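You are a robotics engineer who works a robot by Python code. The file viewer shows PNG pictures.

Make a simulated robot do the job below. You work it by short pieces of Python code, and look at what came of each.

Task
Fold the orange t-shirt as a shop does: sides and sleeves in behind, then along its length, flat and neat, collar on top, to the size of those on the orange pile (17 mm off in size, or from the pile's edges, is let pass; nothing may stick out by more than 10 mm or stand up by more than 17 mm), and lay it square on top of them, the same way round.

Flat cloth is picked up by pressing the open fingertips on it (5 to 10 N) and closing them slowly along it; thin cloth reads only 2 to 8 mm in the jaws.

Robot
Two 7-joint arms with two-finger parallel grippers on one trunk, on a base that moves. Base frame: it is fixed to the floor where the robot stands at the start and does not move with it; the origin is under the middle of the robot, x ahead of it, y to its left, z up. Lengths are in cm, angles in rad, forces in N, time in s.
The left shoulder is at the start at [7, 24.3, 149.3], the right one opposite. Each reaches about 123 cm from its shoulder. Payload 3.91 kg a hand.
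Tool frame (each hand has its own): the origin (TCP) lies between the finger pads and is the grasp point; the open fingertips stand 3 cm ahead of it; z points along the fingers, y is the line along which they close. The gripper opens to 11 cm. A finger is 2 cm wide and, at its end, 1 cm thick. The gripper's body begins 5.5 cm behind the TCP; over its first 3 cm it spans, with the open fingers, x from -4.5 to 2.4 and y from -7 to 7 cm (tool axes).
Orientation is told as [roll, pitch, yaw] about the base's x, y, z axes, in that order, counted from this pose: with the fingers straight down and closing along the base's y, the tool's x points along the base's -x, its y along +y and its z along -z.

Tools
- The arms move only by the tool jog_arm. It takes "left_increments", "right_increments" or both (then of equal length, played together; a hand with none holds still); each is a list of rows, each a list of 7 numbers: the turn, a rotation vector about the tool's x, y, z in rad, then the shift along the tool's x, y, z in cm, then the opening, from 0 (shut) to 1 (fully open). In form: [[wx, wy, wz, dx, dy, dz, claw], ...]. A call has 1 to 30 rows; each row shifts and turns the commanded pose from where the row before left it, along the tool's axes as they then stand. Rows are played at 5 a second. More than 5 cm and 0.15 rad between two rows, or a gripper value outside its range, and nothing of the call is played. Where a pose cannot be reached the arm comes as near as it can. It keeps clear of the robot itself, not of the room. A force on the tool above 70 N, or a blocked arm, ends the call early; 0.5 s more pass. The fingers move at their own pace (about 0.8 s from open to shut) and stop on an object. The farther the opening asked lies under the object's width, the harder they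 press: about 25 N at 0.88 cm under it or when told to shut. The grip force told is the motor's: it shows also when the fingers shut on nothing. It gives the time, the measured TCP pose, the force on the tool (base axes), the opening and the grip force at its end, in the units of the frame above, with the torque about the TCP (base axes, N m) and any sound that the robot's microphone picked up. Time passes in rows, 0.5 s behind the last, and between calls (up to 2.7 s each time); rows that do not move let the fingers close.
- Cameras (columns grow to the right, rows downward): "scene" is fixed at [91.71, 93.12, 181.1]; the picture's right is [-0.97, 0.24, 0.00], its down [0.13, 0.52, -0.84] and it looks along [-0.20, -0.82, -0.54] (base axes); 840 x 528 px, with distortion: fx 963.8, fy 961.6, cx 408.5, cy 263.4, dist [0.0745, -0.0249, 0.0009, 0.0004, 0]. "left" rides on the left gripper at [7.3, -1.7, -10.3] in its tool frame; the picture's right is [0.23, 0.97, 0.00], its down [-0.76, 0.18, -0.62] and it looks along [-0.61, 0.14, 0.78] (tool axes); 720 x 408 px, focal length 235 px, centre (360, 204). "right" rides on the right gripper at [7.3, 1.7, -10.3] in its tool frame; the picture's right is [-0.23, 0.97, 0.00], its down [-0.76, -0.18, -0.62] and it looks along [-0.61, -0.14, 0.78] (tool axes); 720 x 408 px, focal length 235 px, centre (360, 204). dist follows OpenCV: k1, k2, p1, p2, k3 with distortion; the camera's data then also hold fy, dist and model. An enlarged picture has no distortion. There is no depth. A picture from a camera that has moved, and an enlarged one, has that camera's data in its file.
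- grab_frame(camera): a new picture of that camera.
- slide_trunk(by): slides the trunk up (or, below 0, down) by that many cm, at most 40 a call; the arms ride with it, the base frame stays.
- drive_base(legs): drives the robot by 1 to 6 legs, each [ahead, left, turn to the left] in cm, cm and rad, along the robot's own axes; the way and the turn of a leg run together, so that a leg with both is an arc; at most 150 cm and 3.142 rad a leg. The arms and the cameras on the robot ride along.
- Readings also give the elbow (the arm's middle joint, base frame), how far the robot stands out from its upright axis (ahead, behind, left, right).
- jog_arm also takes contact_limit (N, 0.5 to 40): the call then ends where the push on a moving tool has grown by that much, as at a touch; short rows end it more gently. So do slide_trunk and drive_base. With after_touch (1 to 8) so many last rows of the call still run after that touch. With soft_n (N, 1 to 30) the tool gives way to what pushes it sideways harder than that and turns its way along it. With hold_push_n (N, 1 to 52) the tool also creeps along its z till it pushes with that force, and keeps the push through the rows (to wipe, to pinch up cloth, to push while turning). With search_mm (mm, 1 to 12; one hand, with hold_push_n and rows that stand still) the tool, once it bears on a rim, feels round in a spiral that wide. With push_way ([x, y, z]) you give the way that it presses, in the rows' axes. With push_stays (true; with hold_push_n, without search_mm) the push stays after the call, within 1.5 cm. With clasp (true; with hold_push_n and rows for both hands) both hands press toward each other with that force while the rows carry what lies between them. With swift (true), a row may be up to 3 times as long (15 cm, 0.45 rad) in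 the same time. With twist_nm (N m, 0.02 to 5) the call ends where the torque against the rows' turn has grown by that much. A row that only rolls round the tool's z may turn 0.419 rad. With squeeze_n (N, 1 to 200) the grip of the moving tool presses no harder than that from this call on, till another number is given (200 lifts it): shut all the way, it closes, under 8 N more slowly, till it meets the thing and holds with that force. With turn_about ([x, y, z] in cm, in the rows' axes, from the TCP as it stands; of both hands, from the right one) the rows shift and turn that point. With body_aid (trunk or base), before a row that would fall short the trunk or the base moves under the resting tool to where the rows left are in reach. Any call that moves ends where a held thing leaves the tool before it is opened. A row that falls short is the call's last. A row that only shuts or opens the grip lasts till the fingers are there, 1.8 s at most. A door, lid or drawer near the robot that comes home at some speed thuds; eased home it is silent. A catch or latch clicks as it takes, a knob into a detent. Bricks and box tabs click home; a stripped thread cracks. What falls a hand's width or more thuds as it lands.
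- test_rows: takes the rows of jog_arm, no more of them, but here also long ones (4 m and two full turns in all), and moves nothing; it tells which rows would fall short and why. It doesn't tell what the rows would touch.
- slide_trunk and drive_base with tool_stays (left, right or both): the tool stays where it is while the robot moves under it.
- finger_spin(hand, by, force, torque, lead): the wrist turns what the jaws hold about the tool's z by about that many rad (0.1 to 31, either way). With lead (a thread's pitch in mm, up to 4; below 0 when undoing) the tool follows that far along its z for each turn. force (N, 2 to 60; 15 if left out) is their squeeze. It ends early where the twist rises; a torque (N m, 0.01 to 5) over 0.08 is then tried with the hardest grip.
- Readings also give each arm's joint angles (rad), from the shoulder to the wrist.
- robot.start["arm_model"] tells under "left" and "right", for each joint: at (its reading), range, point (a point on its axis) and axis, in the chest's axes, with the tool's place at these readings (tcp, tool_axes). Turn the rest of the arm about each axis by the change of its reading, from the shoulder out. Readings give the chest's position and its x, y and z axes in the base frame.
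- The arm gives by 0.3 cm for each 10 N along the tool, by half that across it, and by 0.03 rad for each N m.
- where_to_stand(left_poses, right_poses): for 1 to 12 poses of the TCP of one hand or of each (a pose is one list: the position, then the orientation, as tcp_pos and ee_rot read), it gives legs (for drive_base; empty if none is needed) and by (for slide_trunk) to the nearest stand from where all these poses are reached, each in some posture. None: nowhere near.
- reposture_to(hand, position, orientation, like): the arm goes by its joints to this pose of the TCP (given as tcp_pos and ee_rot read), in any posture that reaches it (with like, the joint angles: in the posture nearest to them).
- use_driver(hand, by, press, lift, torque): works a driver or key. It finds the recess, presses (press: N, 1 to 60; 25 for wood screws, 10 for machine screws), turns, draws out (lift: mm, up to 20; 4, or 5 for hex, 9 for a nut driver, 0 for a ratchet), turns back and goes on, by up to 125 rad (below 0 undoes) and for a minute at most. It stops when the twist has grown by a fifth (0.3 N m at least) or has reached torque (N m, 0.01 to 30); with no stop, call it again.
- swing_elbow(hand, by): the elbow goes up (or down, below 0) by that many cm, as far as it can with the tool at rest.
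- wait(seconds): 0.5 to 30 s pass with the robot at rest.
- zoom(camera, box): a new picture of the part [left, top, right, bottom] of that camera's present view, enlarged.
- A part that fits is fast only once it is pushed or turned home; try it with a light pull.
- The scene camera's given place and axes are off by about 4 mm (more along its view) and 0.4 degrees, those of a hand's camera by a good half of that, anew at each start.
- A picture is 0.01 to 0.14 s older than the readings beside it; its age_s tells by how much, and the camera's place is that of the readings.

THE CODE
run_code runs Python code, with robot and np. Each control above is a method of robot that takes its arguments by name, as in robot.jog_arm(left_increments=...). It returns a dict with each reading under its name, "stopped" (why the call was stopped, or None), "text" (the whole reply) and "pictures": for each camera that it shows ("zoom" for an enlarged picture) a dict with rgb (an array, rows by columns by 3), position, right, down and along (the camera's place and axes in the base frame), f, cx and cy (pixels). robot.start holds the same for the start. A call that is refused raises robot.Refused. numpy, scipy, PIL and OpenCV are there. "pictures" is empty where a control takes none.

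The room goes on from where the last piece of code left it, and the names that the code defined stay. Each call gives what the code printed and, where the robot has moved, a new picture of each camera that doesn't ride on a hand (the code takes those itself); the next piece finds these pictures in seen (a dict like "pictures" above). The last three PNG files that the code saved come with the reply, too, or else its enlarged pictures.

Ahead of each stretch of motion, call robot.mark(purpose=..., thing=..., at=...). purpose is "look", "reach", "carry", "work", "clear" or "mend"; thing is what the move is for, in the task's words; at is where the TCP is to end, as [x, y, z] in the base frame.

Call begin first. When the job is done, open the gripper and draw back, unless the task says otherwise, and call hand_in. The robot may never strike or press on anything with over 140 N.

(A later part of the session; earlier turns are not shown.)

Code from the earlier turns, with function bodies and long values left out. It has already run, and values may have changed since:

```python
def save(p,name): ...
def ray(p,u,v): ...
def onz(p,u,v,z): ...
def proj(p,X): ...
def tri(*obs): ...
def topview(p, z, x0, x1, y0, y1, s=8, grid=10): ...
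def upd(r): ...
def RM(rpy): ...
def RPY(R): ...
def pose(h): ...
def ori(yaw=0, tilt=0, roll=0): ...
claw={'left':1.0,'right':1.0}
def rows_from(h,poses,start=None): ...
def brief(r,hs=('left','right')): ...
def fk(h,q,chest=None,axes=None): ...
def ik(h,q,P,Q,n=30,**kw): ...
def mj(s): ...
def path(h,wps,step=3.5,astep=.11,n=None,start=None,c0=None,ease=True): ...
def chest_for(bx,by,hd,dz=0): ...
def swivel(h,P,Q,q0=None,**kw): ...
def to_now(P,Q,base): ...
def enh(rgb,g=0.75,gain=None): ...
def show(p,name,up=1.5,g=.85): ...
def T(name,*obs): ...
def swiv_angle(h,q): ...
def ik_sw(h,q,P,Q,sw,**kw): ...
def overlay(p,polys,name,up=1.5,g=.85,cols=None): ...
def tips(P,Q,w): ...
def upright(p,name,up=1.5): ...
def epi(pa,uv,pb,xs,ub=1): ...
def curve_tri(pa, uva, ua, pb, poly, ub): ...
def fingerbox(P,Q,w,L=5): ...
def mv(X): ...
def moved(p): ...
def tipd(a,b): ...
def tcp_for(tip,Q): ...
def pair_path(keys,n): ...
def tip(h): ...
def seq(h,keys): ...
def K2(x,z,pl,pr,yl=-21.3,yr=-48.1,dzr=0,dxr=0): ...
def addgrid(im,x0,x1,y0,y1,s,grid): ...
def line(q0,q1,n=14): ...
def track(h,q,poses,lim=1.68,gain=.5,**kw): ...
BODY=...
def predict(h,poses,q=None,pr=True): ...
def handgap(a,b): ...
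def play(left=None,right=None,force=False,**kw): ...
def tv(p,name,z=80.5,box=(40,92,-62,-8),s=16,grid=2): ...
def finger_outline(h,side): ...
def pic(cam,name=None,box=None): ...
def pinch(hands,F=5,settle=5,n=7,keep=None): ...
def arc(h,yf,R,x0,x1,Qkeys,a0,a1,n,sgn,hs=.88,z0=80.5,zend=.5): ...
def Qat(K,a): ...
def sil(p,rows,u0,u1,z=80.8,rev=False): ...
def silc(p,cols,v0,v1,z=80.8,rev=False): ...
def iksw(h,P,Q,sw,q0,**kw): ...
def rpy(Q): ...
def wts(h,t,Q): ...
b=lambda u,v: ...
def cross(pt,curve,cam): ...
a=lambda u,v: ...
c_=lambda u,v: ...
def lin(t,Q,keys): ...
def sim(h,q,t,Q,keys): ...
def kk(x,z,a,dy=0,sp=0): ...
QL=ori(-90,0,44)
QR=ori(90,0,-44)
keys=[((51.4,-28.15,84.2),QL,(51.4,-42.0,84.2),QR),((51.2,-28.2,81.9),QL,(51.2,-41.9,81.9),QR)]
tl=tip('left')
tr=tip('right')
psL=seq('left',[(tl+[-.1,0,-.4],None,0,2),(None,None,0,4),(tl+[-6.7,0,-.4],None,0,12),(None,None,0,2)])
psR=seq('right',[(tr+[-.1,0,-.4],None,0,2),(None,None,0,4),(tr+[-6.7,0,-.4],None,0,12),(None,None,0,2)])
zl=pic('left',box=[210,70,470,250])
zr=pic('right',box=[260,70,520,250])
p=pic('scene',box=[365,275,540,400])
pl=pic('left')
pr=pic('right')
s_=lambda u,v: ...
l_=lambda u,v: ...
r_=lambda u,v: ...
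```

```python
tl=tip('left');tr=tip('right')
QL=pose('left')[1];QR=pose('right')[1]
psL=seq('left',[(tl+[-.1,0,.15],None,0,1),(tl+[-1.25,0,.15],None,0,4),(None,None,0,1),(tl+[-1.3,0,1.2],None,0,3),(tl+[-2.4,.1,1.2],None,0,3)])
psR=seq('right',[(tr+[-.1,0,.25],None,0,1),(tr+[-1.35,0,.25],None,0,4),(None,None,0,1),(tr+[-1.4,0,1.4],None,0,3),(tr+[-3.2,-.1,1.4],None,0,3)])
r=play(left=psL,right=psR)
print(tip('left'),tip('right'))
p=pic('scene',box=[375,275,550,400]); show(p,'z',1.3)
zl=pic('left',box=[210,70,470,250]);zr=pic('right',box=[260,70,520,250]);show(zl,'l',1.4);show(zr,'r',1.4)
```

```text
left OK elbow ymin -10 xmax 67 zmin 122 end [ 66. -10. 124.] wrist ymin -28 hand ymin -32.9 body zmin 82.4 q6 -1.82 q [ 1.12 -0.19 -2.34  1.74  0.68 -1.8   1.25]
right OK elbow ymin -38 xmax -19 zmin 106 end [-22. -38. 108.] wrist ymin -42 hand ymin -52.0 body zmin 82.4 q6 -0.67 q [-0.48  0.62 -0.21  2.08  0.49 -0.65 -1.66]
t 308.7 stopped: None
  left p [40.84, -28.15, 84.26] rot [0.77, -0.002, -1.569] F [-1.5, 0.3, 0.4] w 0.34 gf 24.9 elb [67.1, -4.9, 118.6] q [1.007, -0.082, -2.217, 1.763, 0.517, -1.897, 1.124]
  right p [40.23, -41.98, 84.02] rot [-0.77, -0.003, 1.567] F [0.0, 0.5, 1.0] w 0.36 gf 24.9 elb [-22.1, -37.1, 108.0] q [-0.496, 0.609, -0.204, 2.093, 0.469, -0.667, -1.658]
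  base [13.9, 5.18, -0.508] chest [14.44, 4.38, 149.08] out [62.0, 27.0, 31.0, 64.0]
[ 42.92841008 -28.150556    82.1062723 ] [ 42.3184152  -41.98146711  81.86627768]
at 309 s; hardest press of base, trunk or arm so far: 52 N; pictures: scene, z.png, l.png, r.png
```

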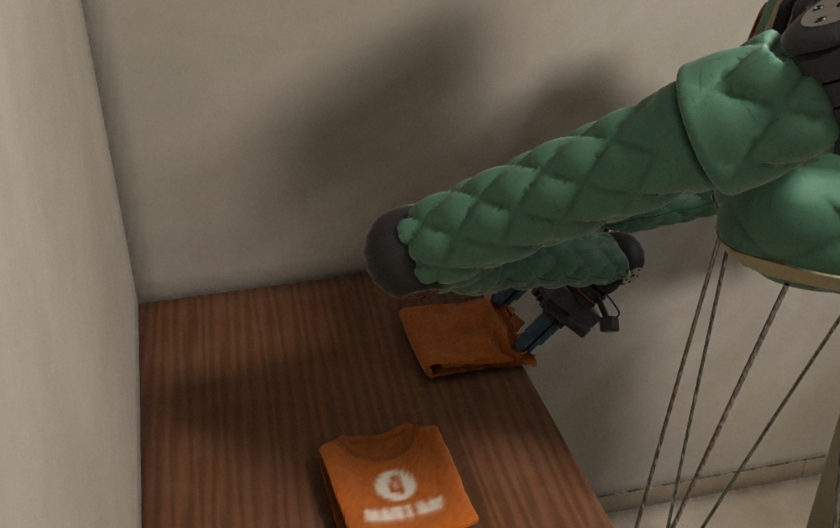

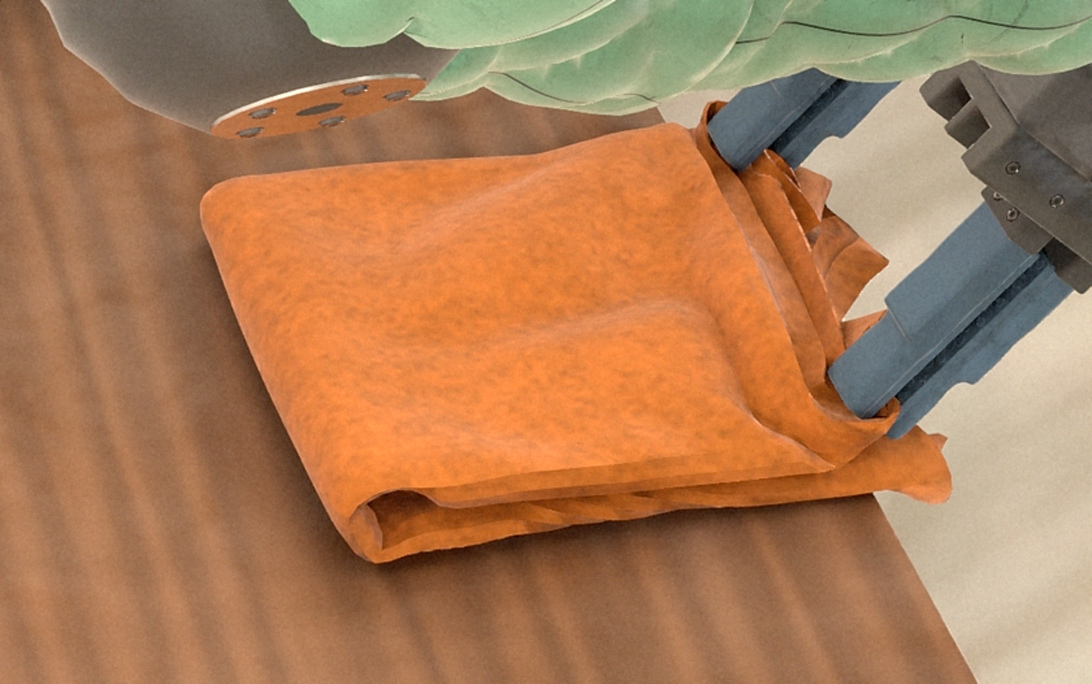

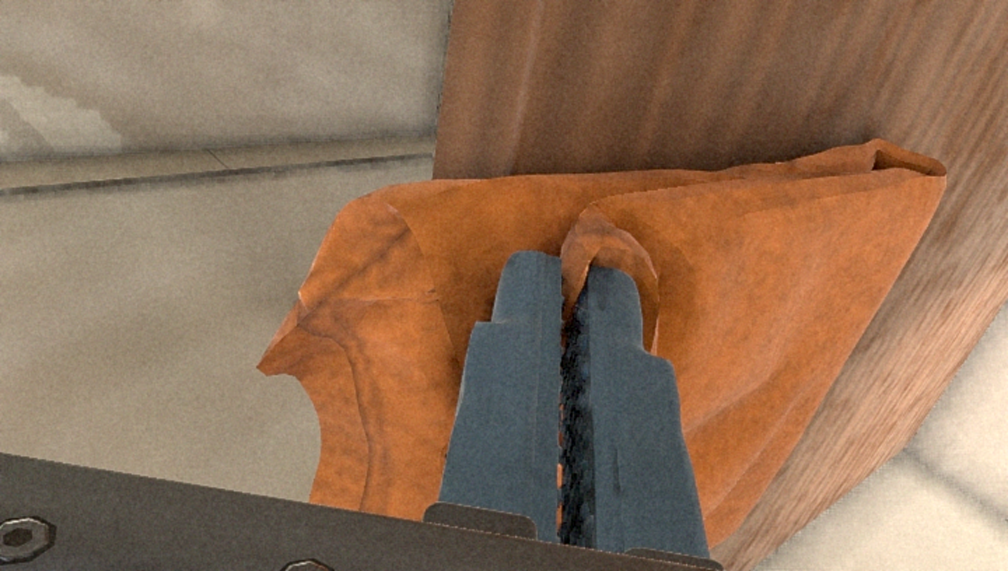

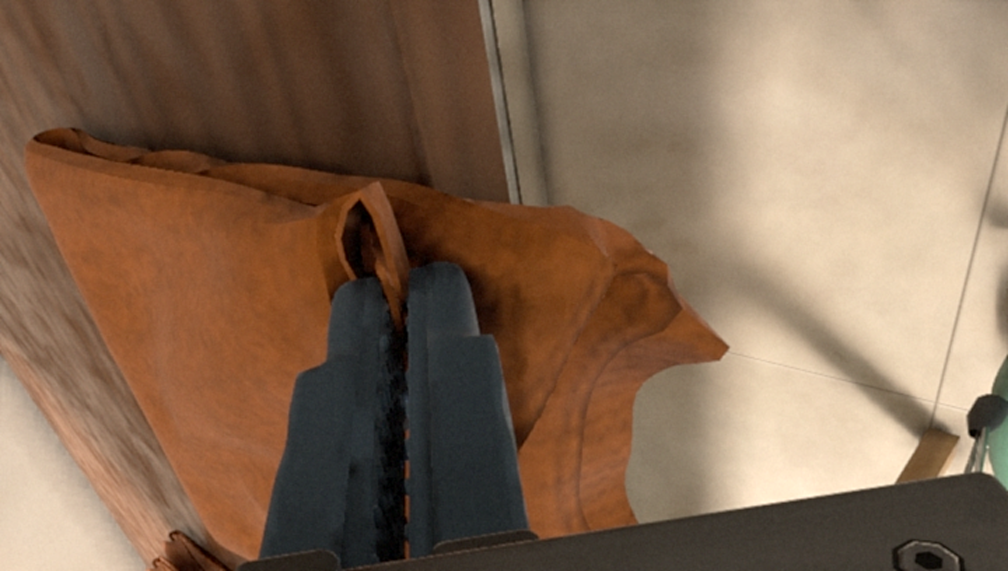

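```python
s_=lambda u,v:(p,u/1.3,v/1.3);l_=lambda u,v:(zl,u/1.4,v/1.4);r_=lambda u,v:(zr,u/1.4,v/1.4)
T('fold B',s_(345,533),l_(946,175));T('fold B low',s_(376,562),l_(876,139));T('fold A',s_(201,205),r_(27,150))
T('shoulder B',s_(945,501),l_(365,198));T('collar B',s_(946,437),l_(258,368));T('collar B',s_(946,437),l_(300,297));T('collar A',s_(888,262),r_(728,350));T('shoulder A',s_(831,182),r_(570,208))
T('hem B corner',s_(898,403),l_(592,204))
for uv in [(201,205),(245,315),(295,425),(345,533)]: print(onz(p,uv[0]/1.3,uv[1]/1.3,81.4).round(1))
def ony(p,u,v,y):
    d=ray(p,u,v); d=d[1] if isinstance(d,tuple) else d; o=np.array(p['position']); return o+d*(y-o[1])/d[1]
for uv in [(510,176),(440,181),(385,187),(350,205)]: print('L side',ony(zl,uv[0]/1.4,uv[1]/1.4,-26.3).round(1))
for uv in [(430,187),(510,203),(570,208),(620,228),(665,262)]: print('R side',ony(zr,uv[0]/1.4,uv[1]/1.4,-43.3).round(1))
for uv in [(880,490),(915,499),(945,501)]: print('S side',ony(p,uv[0]/1.3,uv[1]/1.3,-26.3).round(1))
z2=pic('scene',box=[480,285,550,375]); show(z2,'z',1.3)
```

```text
fold B [ 59.8 -26.2  82.4] [0.48 0.48]
fold B low [ 58.7 -26.2  80.5] [0.02 0.02]
fold A [ 60.  -43.9  81.8] [0.14 0.14]
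shoulder B [ 40.3 -26.8  78.9] [0.05 0.05]
collar B [ 38.6 -31.   78. ] [0.01 0.01]
collar B [ 39.2 -29.1  79.1] [0.38 0.38]
collar A [ 37.4 -40.   78.3] [0.04 0.04]
shoulder A [ 39.  -43.3  79.9] [0.65 0.65]
hem B corner [ 42.2 -25.8  83.2] [0.55 0.55]
[ 59.8 -44.3  81.4]
[ 59.8 -38.1  81.4]
[ 59.7 -32.2  81.4]
[ 59.5 -26.7  81.4]
L side [ 43.  -26.3  79.8]
L side [ 41.3 -26.3  79.7]
L side [ 40.2 -26.3  79.7]
L side [ 39.2 -26.3  80.2]
R side [ 43.6 -43.3  79.4]
R side [ 41.2 -43.3  79.6]
R side [ 39.9 -43.3  79.5]
R side [ 38.6 -43.3  79.9]
R side [ 37.3 -43.3  80.7]
S side [ 42.6 -26.3  80.2]
S side [ 41.5 -26.3  79.6]
S side [ 40.5 -26.3  79.3]
at 309 s; hardest press of base, trunk or arm so far: 52 N; pictures: z.png
```

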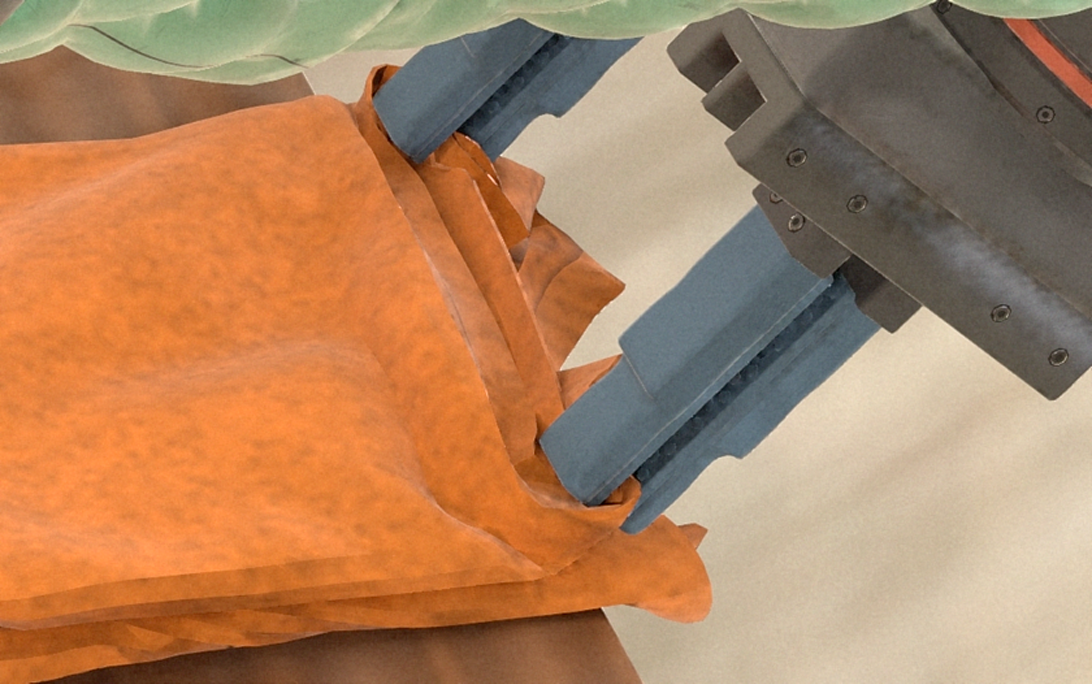

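```python
def LK(h,x,z,w,a,n,y=None):
    Q=ori(-90,0,a) if h=='left' else ori(90,0,-a); y=({'left':-27.9,'right':-42.2}[h]) if y is None else y
    u=np.array([np.cos(np.radians(a)),0,np.sin(np.radians(a))])
    return (np.array([x,y,z])+u*w/2,Q,w/11,n)
psL=seq('left',[LK('left',42.1,81.55,1.7,44,3,-28.15),LK('left',42.1,81.55,1.7,44,1,-28.15),LK('left',39.0,83.3,2.5,46,4,-28.1),LK('left',37.5,80.3,11,52,7)])
psR=seq('right',[LK('right',41.5,81.35,1.7,44,3,-42),LK('right',41.5,81.35,1.7,44,1,-42),LK('right',38.3,83.1,2.5,46,4,-42),LK('right',36.3,80.3,11,52,7)])
robot.mark(purpose='reach',thing='open end of the folded t-shirt, all layers',at=[41.2,-42.2,83.2])
predict('left',psL);predict('right',psR);print(handgap(psL,psR))
print(robot.test_rows(left_increments=rows_from('left',psL),right_increments=rows_from('right',psR))['text'])
```

```text
left OK elbow ymin -19 xmax 67 zmin 122 end [ 61. -19. 131.] wrist ymin -28 hand ymin -32.7 body zmin 83.4 q6 -1.83 q [ 1.25 -0.39 -2.5   1.75  0.9  -1.8   1.45]
right OK elbow ymin -38 xmax -22 zmin 108 end [-26. -38. 111.] wrist ymin -42 hand ymin -52.2 body zmin 83.1 q6 -0.67 q [-0.58  0.66 -0.16  2.12  0.53 -0.47 -1.69]
2.648011147503162
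every row is in reach
at 309 s; hardest press of base, trunk or arm so far: 52 N; pictures: scene
```

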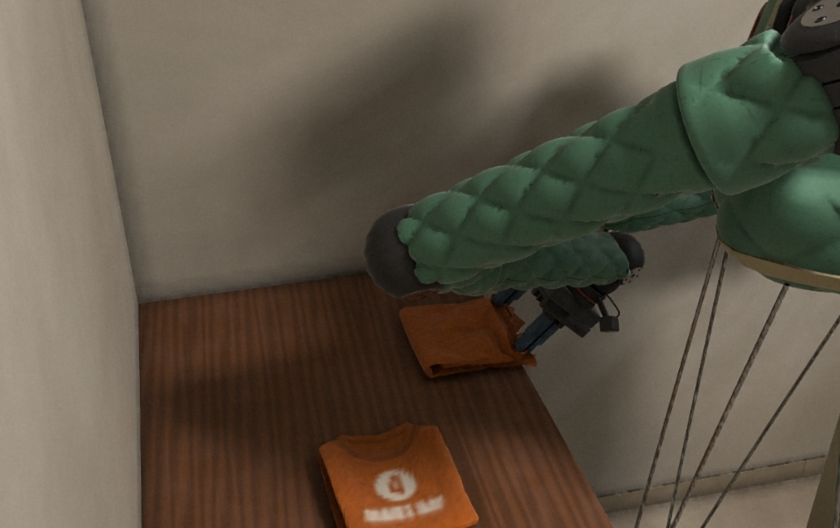

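```python
ps0=dict(robot.start['pictures']['scene']); E=np.array([[-26,-38,111.],[-32,-38,111],[-26,-61,111],[-26,-38,0]])
print(proj(ps0,E).round())
print(ony(ps0,839,300,-61).round(),ony(ps0,839,500,-61).round())
show(ps0,'s0',1.2); pr=pic('right'); show(pr,'r',1.5)
print(list(robot.start['pictures'].keys()))
```

```text
[[891. 122.]
 [922. 119.]
 [812.  75.]
 [764. 560.]]
[-47. -61.  55.] [-65. -61. -13.]
['scene', 'right', 'left']
at 309 s; hardest press of base, trunk or arm so far: 52 N; pictures: s0.png, r.png
```

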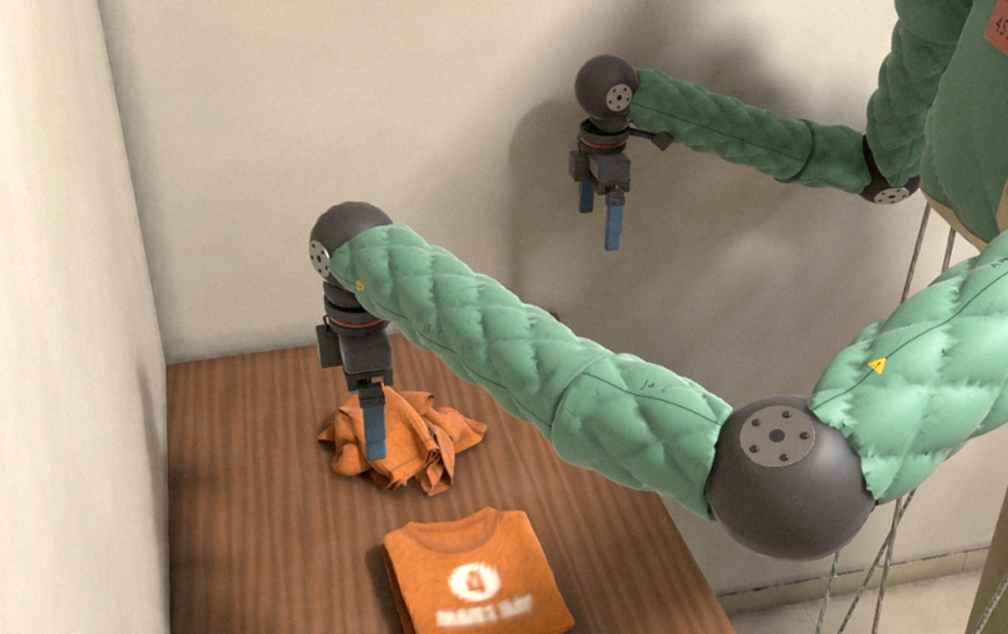

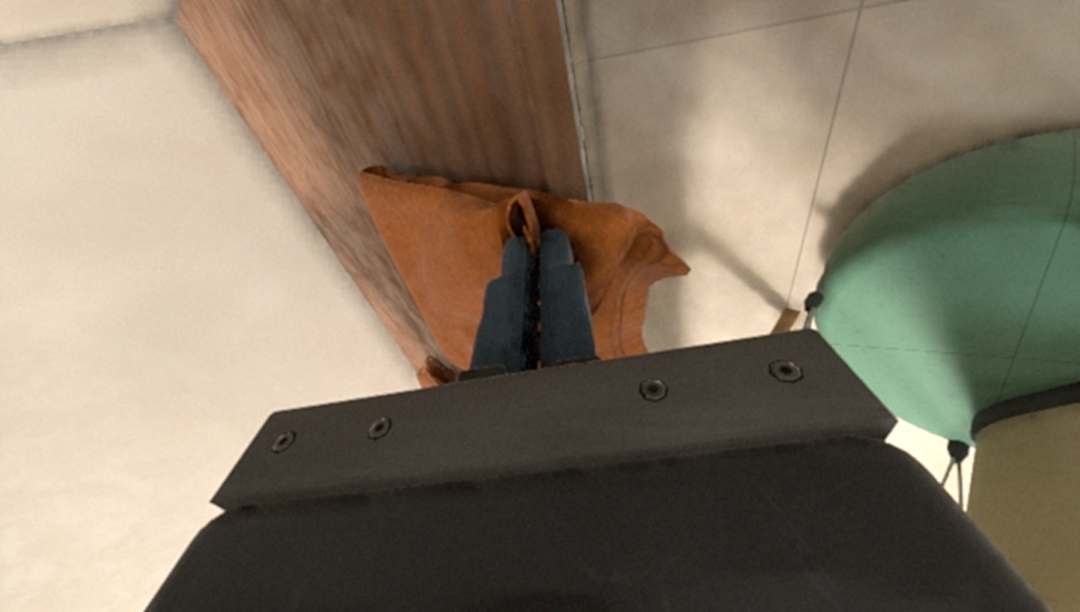

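```python
r=play(left=psL,right=psR)
print(tip('left'),tip('right'))
p=pic('scene',box=[375,275,580,400]); show(p,'z',1.3)
zl=pic('left');zr=pic('right');show(zl,'l',1.5);show(zr,'r',1.5)
```

```text
left OK elbow ymin -19 xmax 67 zmin 122 end [ 61. -19. 131.] wrist ymin -28 hand ymin -32.7 body zmin 83.4 q6 -1.83 q [ 1.25 -0.39 -2.5   1.75  0.9  -1.8   1.45]
right OK elbow ymin -38 xmax -22 zmin 108 end [-26. -38. 111.] wrist ymin -42 hand ymin -52.2 body zmin 83.1 q6 -0.67 q [-0.58  0.66 -0.16  2.12  0.53 -0.47 -1.69]
t 312.8 stopped: None
  left p [38.51, -27.88, 86.42] rot [0.908, -0.003, -1.573] F [-2.1, 0.3, 0.4] w 10.99 gf 0.0 elb [64.6, -9.6, 120.7] q [1.045, -0.187, -2.299, 1.763, 0.581, -2.016, 1.23]
  right p [37.29, -42.21, 86.42] rot [-0.907, -0.007, 1.573] F [-0.2, 0.2, 1.3] w 10.97 gf 0.1 elb [-26.0, -38.0, 111.7] q [-0.599, 0.667, -0.164, 2.128, 0.518, -0.463, -1.676]
  base [13.9, 5.18, -0.508] chest [14.35, 4.31, 149.13] out [61.0, 27.0, 32.0, 67.0]
[ 40.87480606 -27.89074919  84.57403772] [ 39.65294261 -42.19185457  84.5717108 ]
at 313 s; hardest press of base, trunk or arm so far: 52 N; pictures: scene, z.png, l.png, r.png
```

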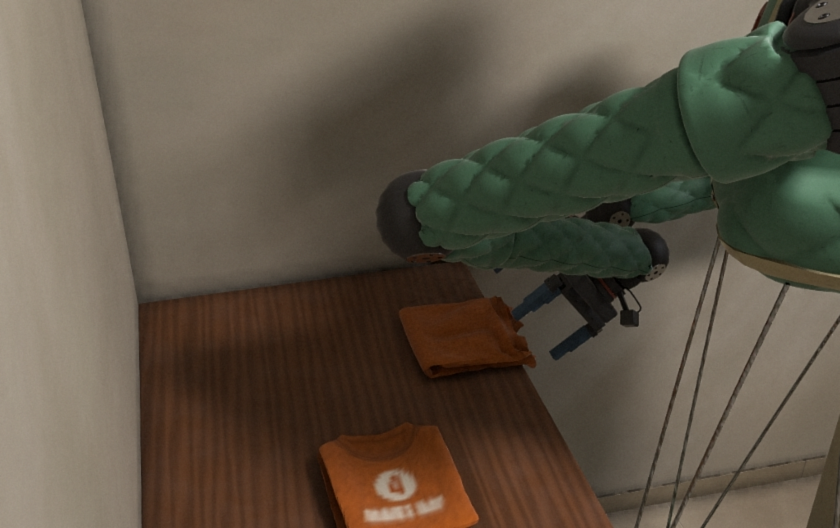

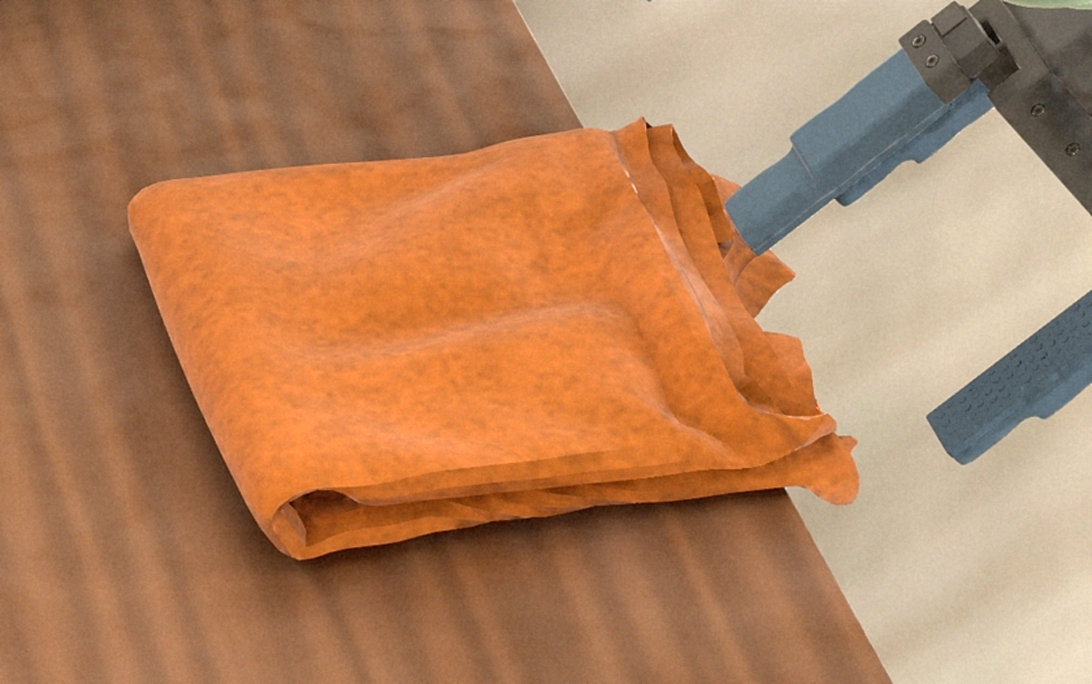

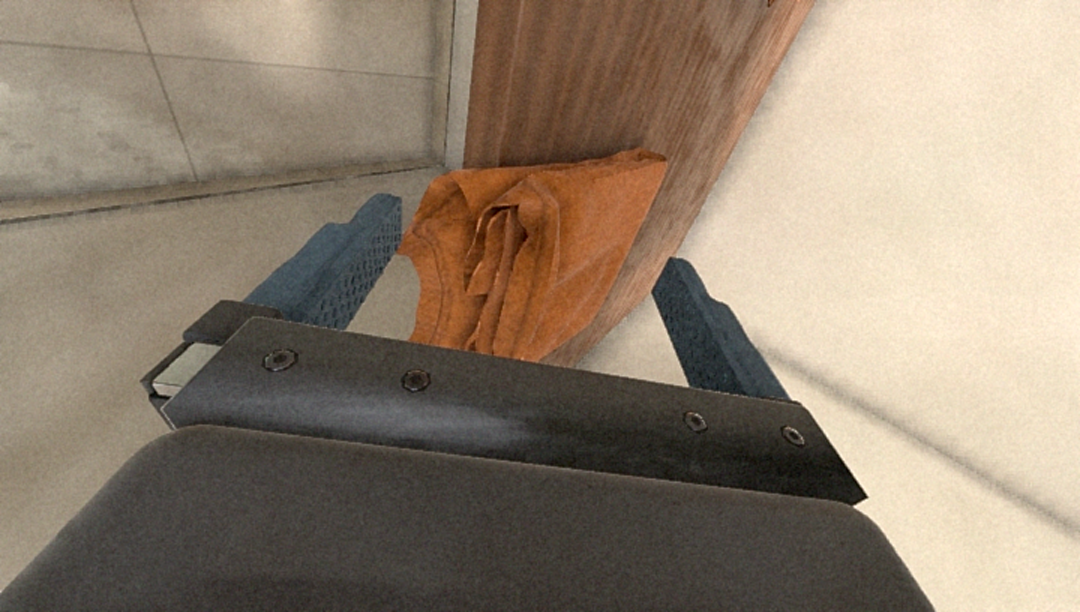

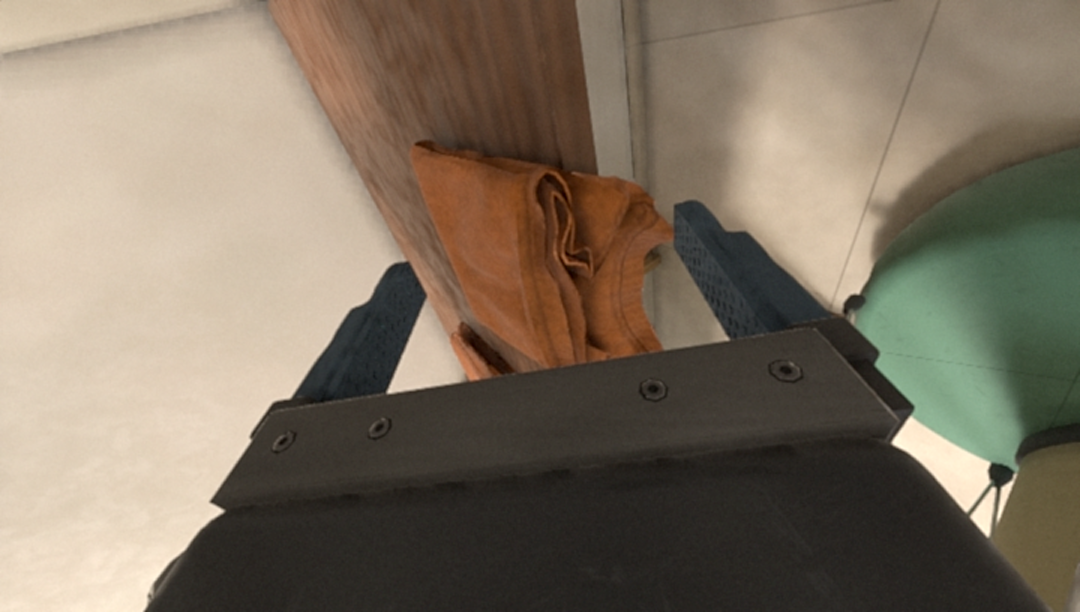

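```python
s_=lambda u,v:(p,u/1.3,v/1.3);l_=lambda u,v:(zl,u/1.5,v/1.5);r_=lambda u,v:(zr,u/1.5,v/1.5)
T('collar B',s_(857,442),l_(397,252));T('collar A',s_(795,273),r_(675,237));T('shoulder B',s_(845,504),l_(440,177))
T('hem B out',s_(835,422),l_(498,203));T('hem A outer',s_(644,118),r_(541,172));T('hem A inner',s_(672,125),r_(556,190))
psL=seq('left',[LK('left',37.7,78.4,11,51,3),LK('left',41.0,75.9,11,50,5),LK('left',41.2,78.3,8.6,50,4),LK('left',42.2,79.7,7,50,3),LK('left',43.0,80.9,5.5,50,3)])
psR=seq('right',[LK('right',36.4,78.4,11,52,3),LK('right',40.0,75.7,11,52,5),LK('right',40.3,78.3,8.6,52,4),LK('right',41.7,79.7,7,51,3),LK('right',43.0,80.9,5.5,50,3)])
predict('left',psL);predict('right',psR);print(handgap(psL,psR))
print(robot.test_rows(left_increments=rows_from('left',psL),right_increments=rows_from('right',psR))['text'])
for h,ps in(('left',psL),('right',psR)):
    B=np.concatenate([np.array(P)+BODY[:-4]@Q.T for P,Q,c in ps]); low=B[B[:,2]<82]; print(h,'low body points xmax',low[:,0].max() if len(low) else None)
a=pic('left',box=[240,90,420,240]);b=pic('right',box=[330,90,510,240]);show(a,'l',1.4);show(b,'r',1.4)
```

```text
collar B [ 38.7 -30.8  77.9] [0.05 0.05]
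collar A [ 37.7 -39.9  78. ] [0.09 0.09]
shoulder B [ 40.5 -27.   78.6] [0.01 0.01]
hem B out [ 41.1 -27.   81.9] [0.07 0.07]
hem A outer [ 41.8 -44.3  82.2] [0.04 0.04]
hem A inner [ 41.  -43.6  82.2] [0. 0.]
left RISK elbow ymin -18 xmax 63 zmin 129 end [ 63. -17. 131.] wrist ymin -28 hand ymin -32.4 body zmin 80.2 q6 -1.83 q [ 1.25 -0.33 -2.5   1.74  0.84 -1.73  1.4 ]
right RISK elbow ymin -38 xmax -21 zmin 107 end [-21. -38. 107.] wrist ymin -42 hand ymin -52.3 body zmin 79.8 q6 -0.57 q [-0.45  0.61 -0.23  2.06  0.5  -0.57 -1.68]
3.100000000000005
every row is in reach
left low body points xmax 33.52444081895887
right low body points xmax 32.37841638135438
at 313 s; hardest press of base, trunk or arm so far: 52 N; pictures: scene, l.png, r.png
```

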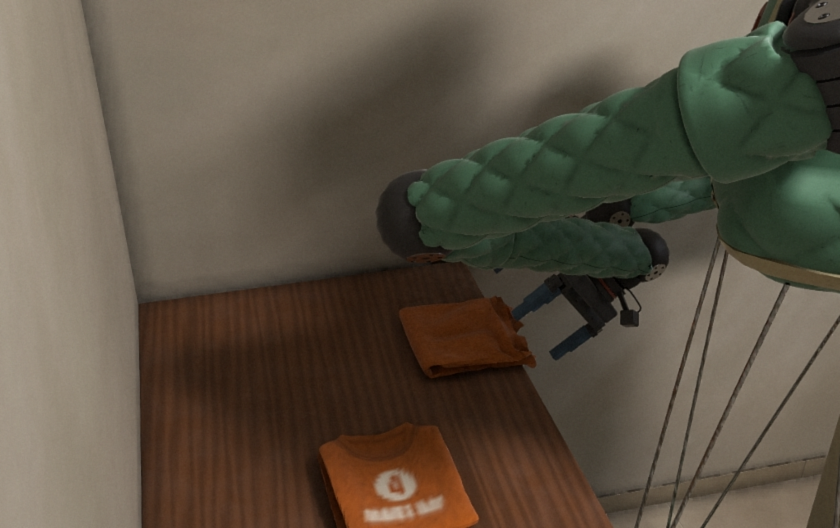

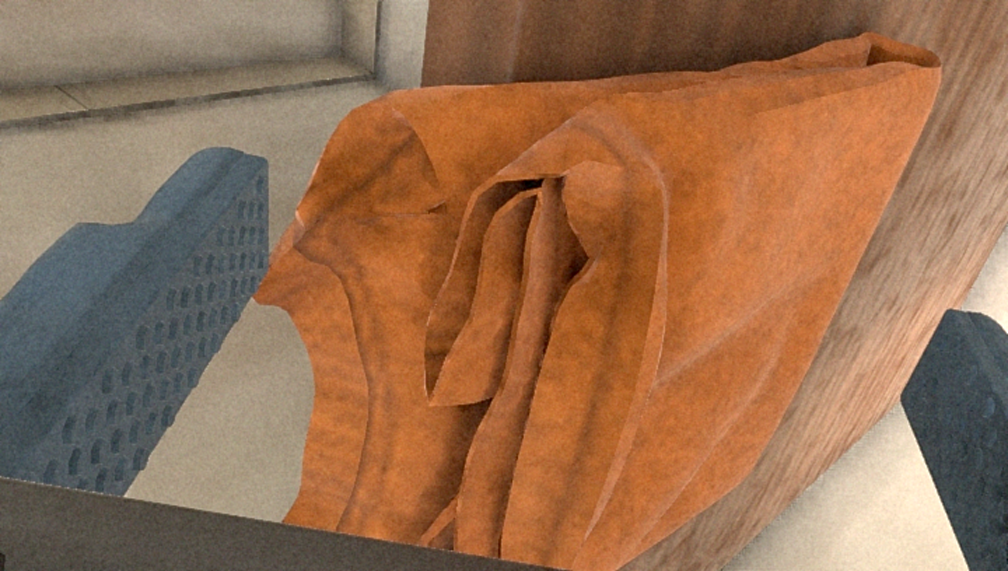

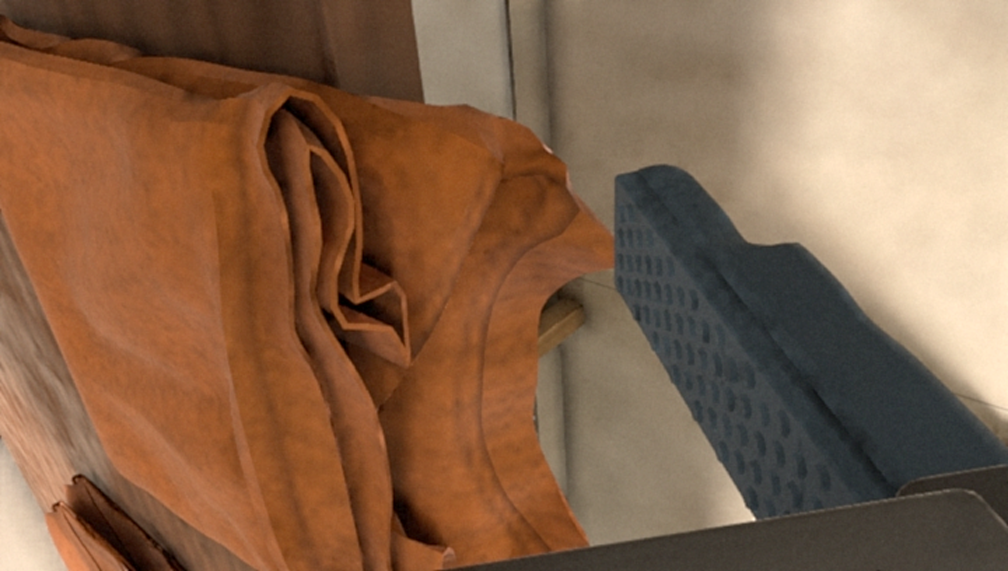

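```python
r=play(left=psL,right=psR,force=True)
print(tip('left'),tip('right'))
p=pic('scene',box=[375,275,580,400]); show(p,'z',1.3)
zl=pic('left',box=[230,70,490,250]);zr=pic('right',box=[230,70,490,250]);show(zl,'l',1.4);show(zr,'r',1.4)
```

```text
left RISK elbow ymin -18 xmax 63 zmin 129 end [ 63. -17. 131.] wrist ymin -28 hand ymin -32.4 body zmin 80.2 q6 -1.83 q [ 1.25 -0.33 -2.5   1.74  0.84 -1.73  1.4 ]
right RISK elbow ymin -38 xmax -21 zmin 107 end [-21. -38. 107.] wrist ymin -42 hand ymin -52.3 body zmin 79.8 q6 -0.57 q [-0.45  0.61 -0.23  2.06  0.5  -0.57 -1.68]
t 316.8 stopped: None
  left p [42.49, -27.92, 84.94] rot [0.871, 0.002, -1.573] F [-2.1, 0.4, 0.3] w 5.52 gf 0.0 elb [67.0, -7.9, 121.7] q [1.072, -0.136, -2.299, 1.752, 0.569, -1.927, 1.196]
  right p [42.51, -42.21, 84.93] rot [-0.876, 0.007, 1.567] F [-0.5, 0.0, 0.6] w 5.52 gf 0.1 elb [-21.2, -36.9, 107.4] q [-0.475, 0.595, -0.215, 2.072, 0.476, -0.564, -1.681]
  base [13.9, 5.18, -0.508] chest [14.49, 4.35, 149.19] out [63.0, 27.0, 31.0, 64.0]
[ 44.78492309 -27.92119289  83.00781818] [ 44.8144847  -42.23219342  83.00936007]
at 317 s; hardest press of base, trunk or arm so far: 52 N; pictures: scene, z.png, l.png, r.png
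```

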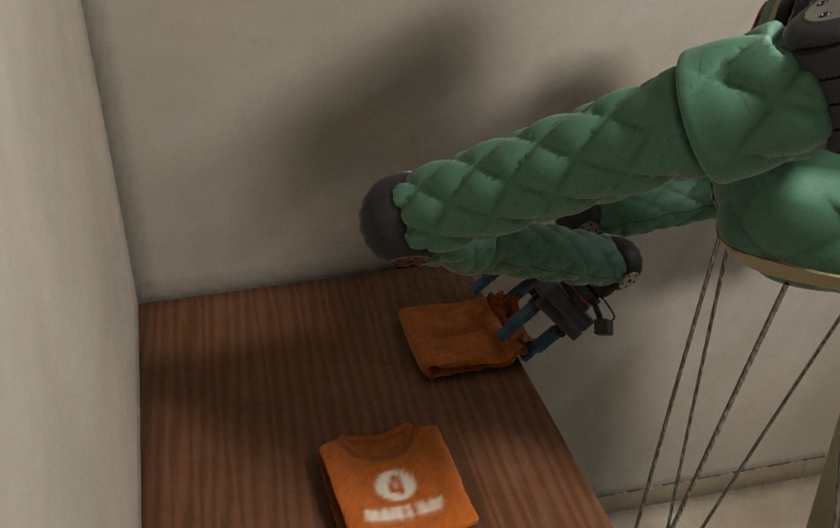

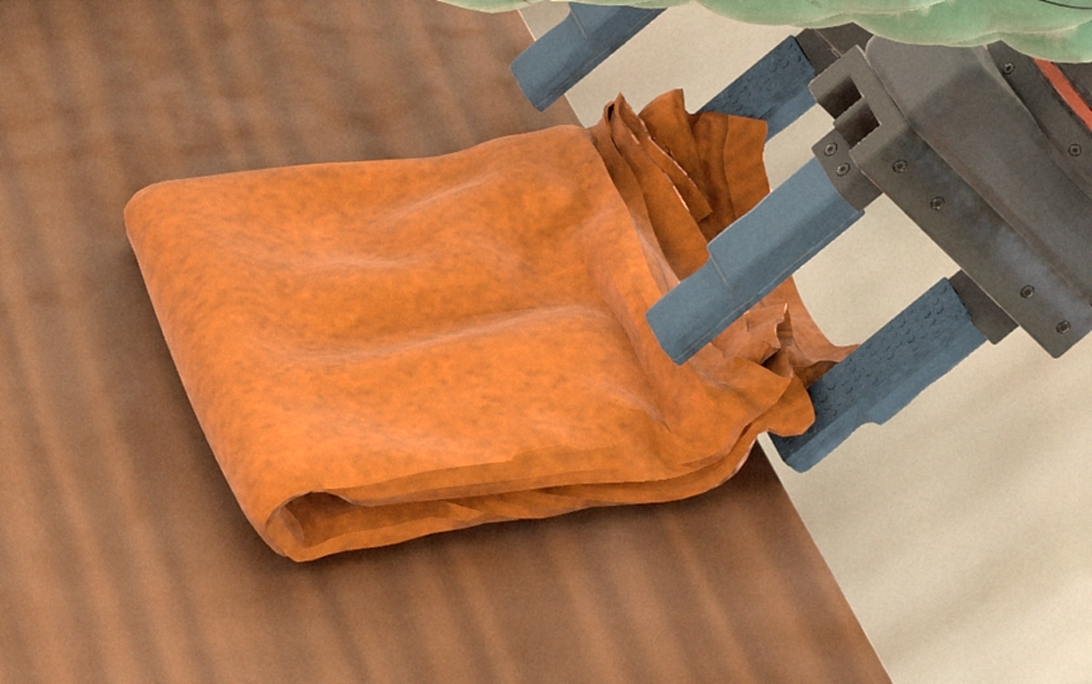

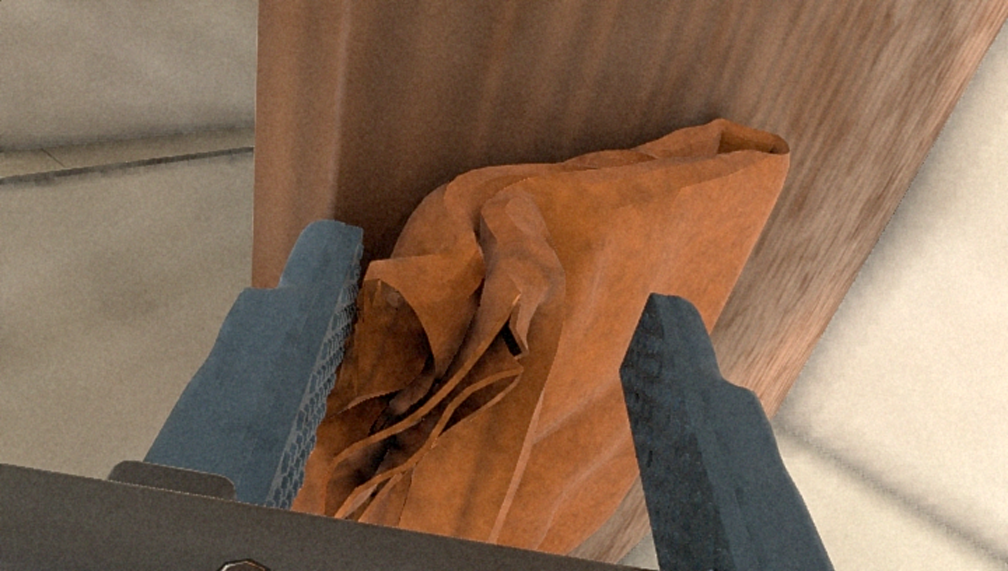

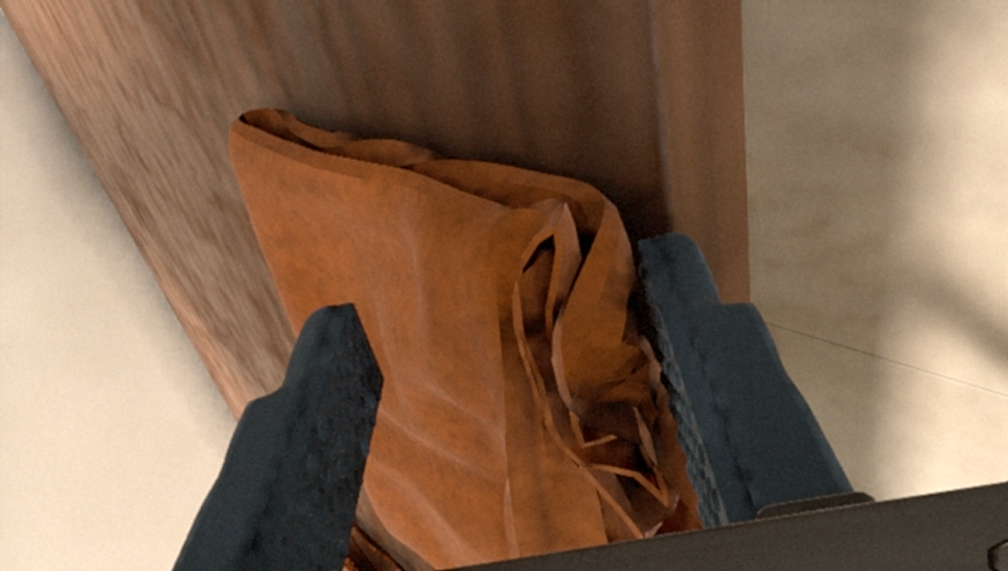

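```python
z2=pic('scene',box=[475,280,560,375]); show(z2,'z',1.5)
a=pic('left',box=[280,110,420,260]);b=pic('right',box=[320,110,460,260]);show(a,'l',1.5);show(b,'r',1.5)
```

```text
at 317 s; hardest press of base, trunk or arm so far: 52 N; pictures: z.png, l.png, r.png
```

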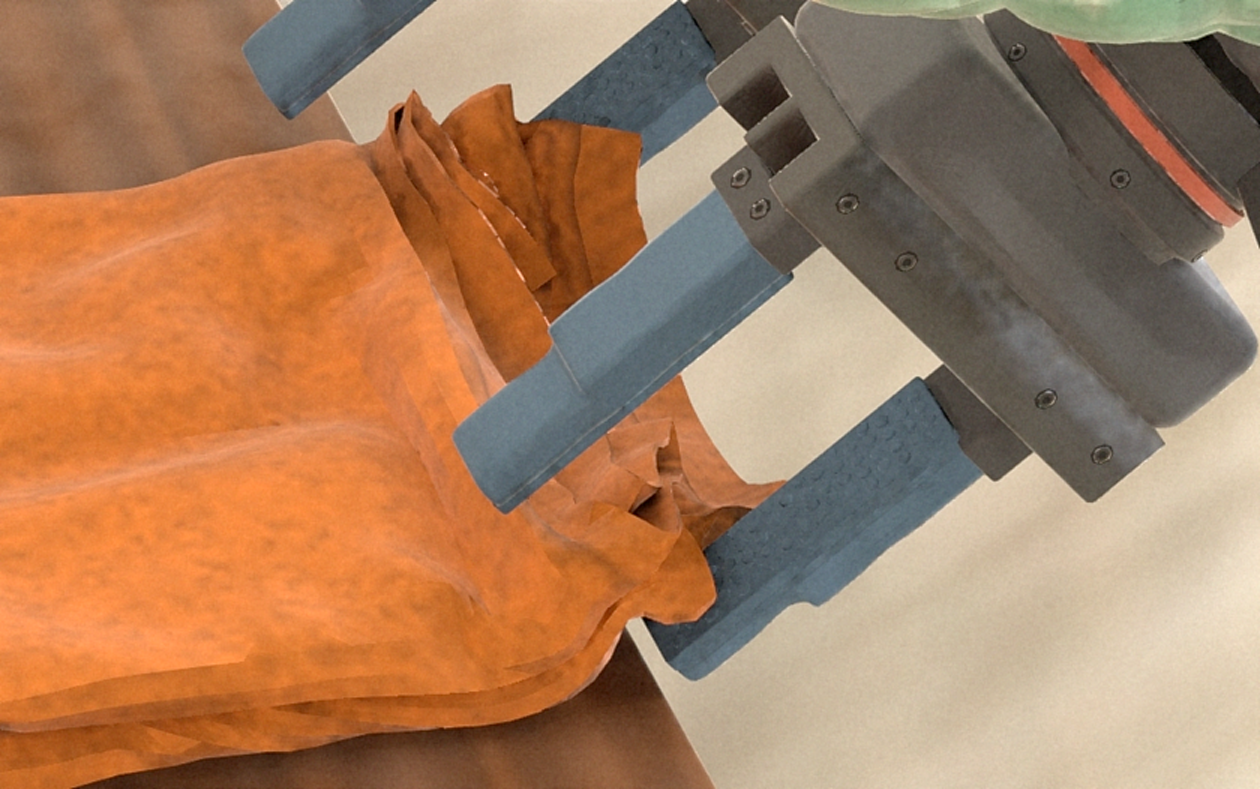

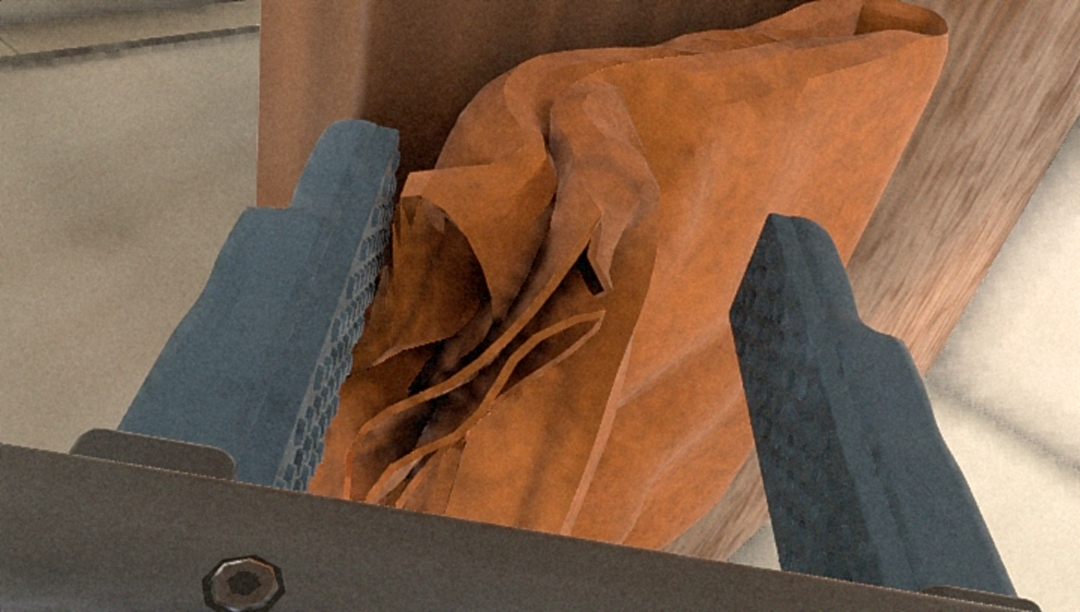

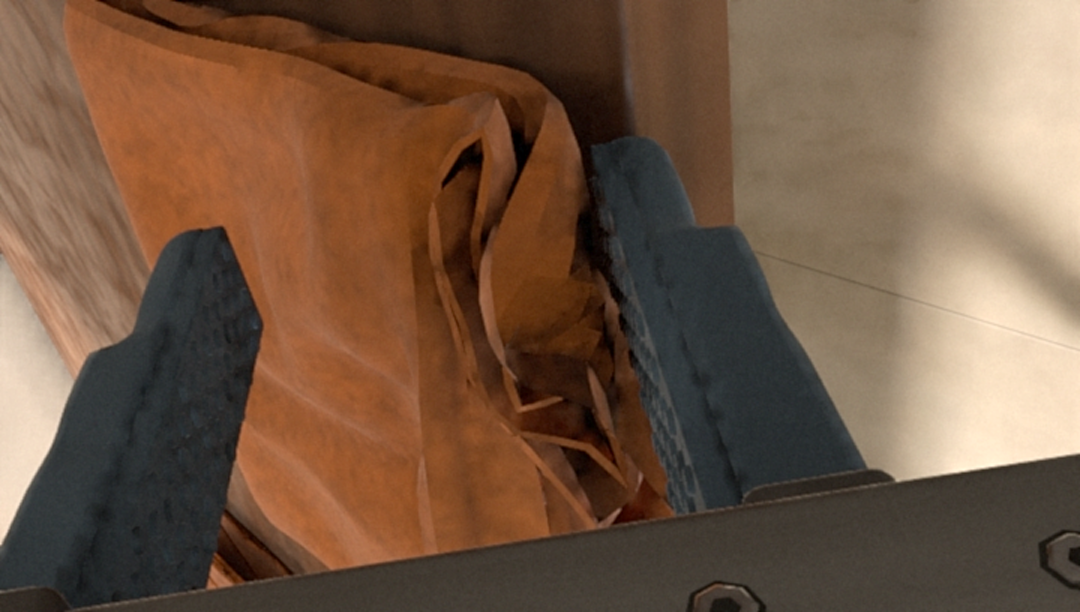

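```python
def closed(k): return (k[0],k[1],0,k[3])
psL=seq('left',[LK('left',43.0,81.05,1.0,50,8),closed(LK('left',43.0,81.05,1.0,50,2)),(None,None,0,3)])
psR=seq('right',[LK('right',43.0,81.05,1.0,50,8),closed(LK('right',43.0,81.05,1.0,50,2)),(None,None,0,3)])
r=play(left=psL,right=psR,force=True)
print(tip('left'),tip('right'))
p=pic('scene',box=[375,275,580,400]); show(p,'z',1.3)
zl=pic('left',box=[260,90,460,250]);zr=pic('right',box=[260,90,460,250]);show(zl,'l',1.4);show(zr,'r',1.4)
```

```text
left OK elbow ymin -14 xmax 65 zmin 126 end [ 64. -14. 126.] wrist ymin -28 hand ymin -32.4 body zmin 81.5 q6 -1.82 q [ 1.16 -0.28 -2.45  1.7   0.75 -1.8   1.34]
right OK elbow ymin -38 xmax -21 zmin 107 end [-22. -38. 108.] wrist ymin -42 hand ymin -52.2 body zmin 81.5 q6 -0.56 q [-0.48  0.62 -0.23  2.03  0.51 -0.52 -1.69]
t 324.7 stopped: None
  left p [41.05, -27.95, 83.37] rot [0.874, 0.0, -1.566] F [-1.6, 0.4, 1.2] w 0.89 gf 8.6 elb [65.5, -8.1, 120.1] q [1.037, -0.152, -2.307, 1.714, 0.557, -1.93, 1.203]
  right p [40.99, -42.2, 83.47] rot [-0.876, 0.002, 1.573] F [0.5, 0.8, 2.3] w 0.77 gf 23.8 elb [-22.1, -37.4, 108.3] q [-0.496, 0.616, -0.223, 2.051, 0.49, -0.513, -1.686]
  base [13.9, 5.18, -0.508] chest [14.44, 4.36, 149.19] out [62.0, 27.0, 31.0, 65.0]
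[ 43.3506799  -27.9389651   81.44470776] [ 43.29455522 -42.19876289  81.54931686]
at 325 s; hardest press of base, trunk or arm so far: 52 N; pictures: scene, z.png, l.png, r.png
```

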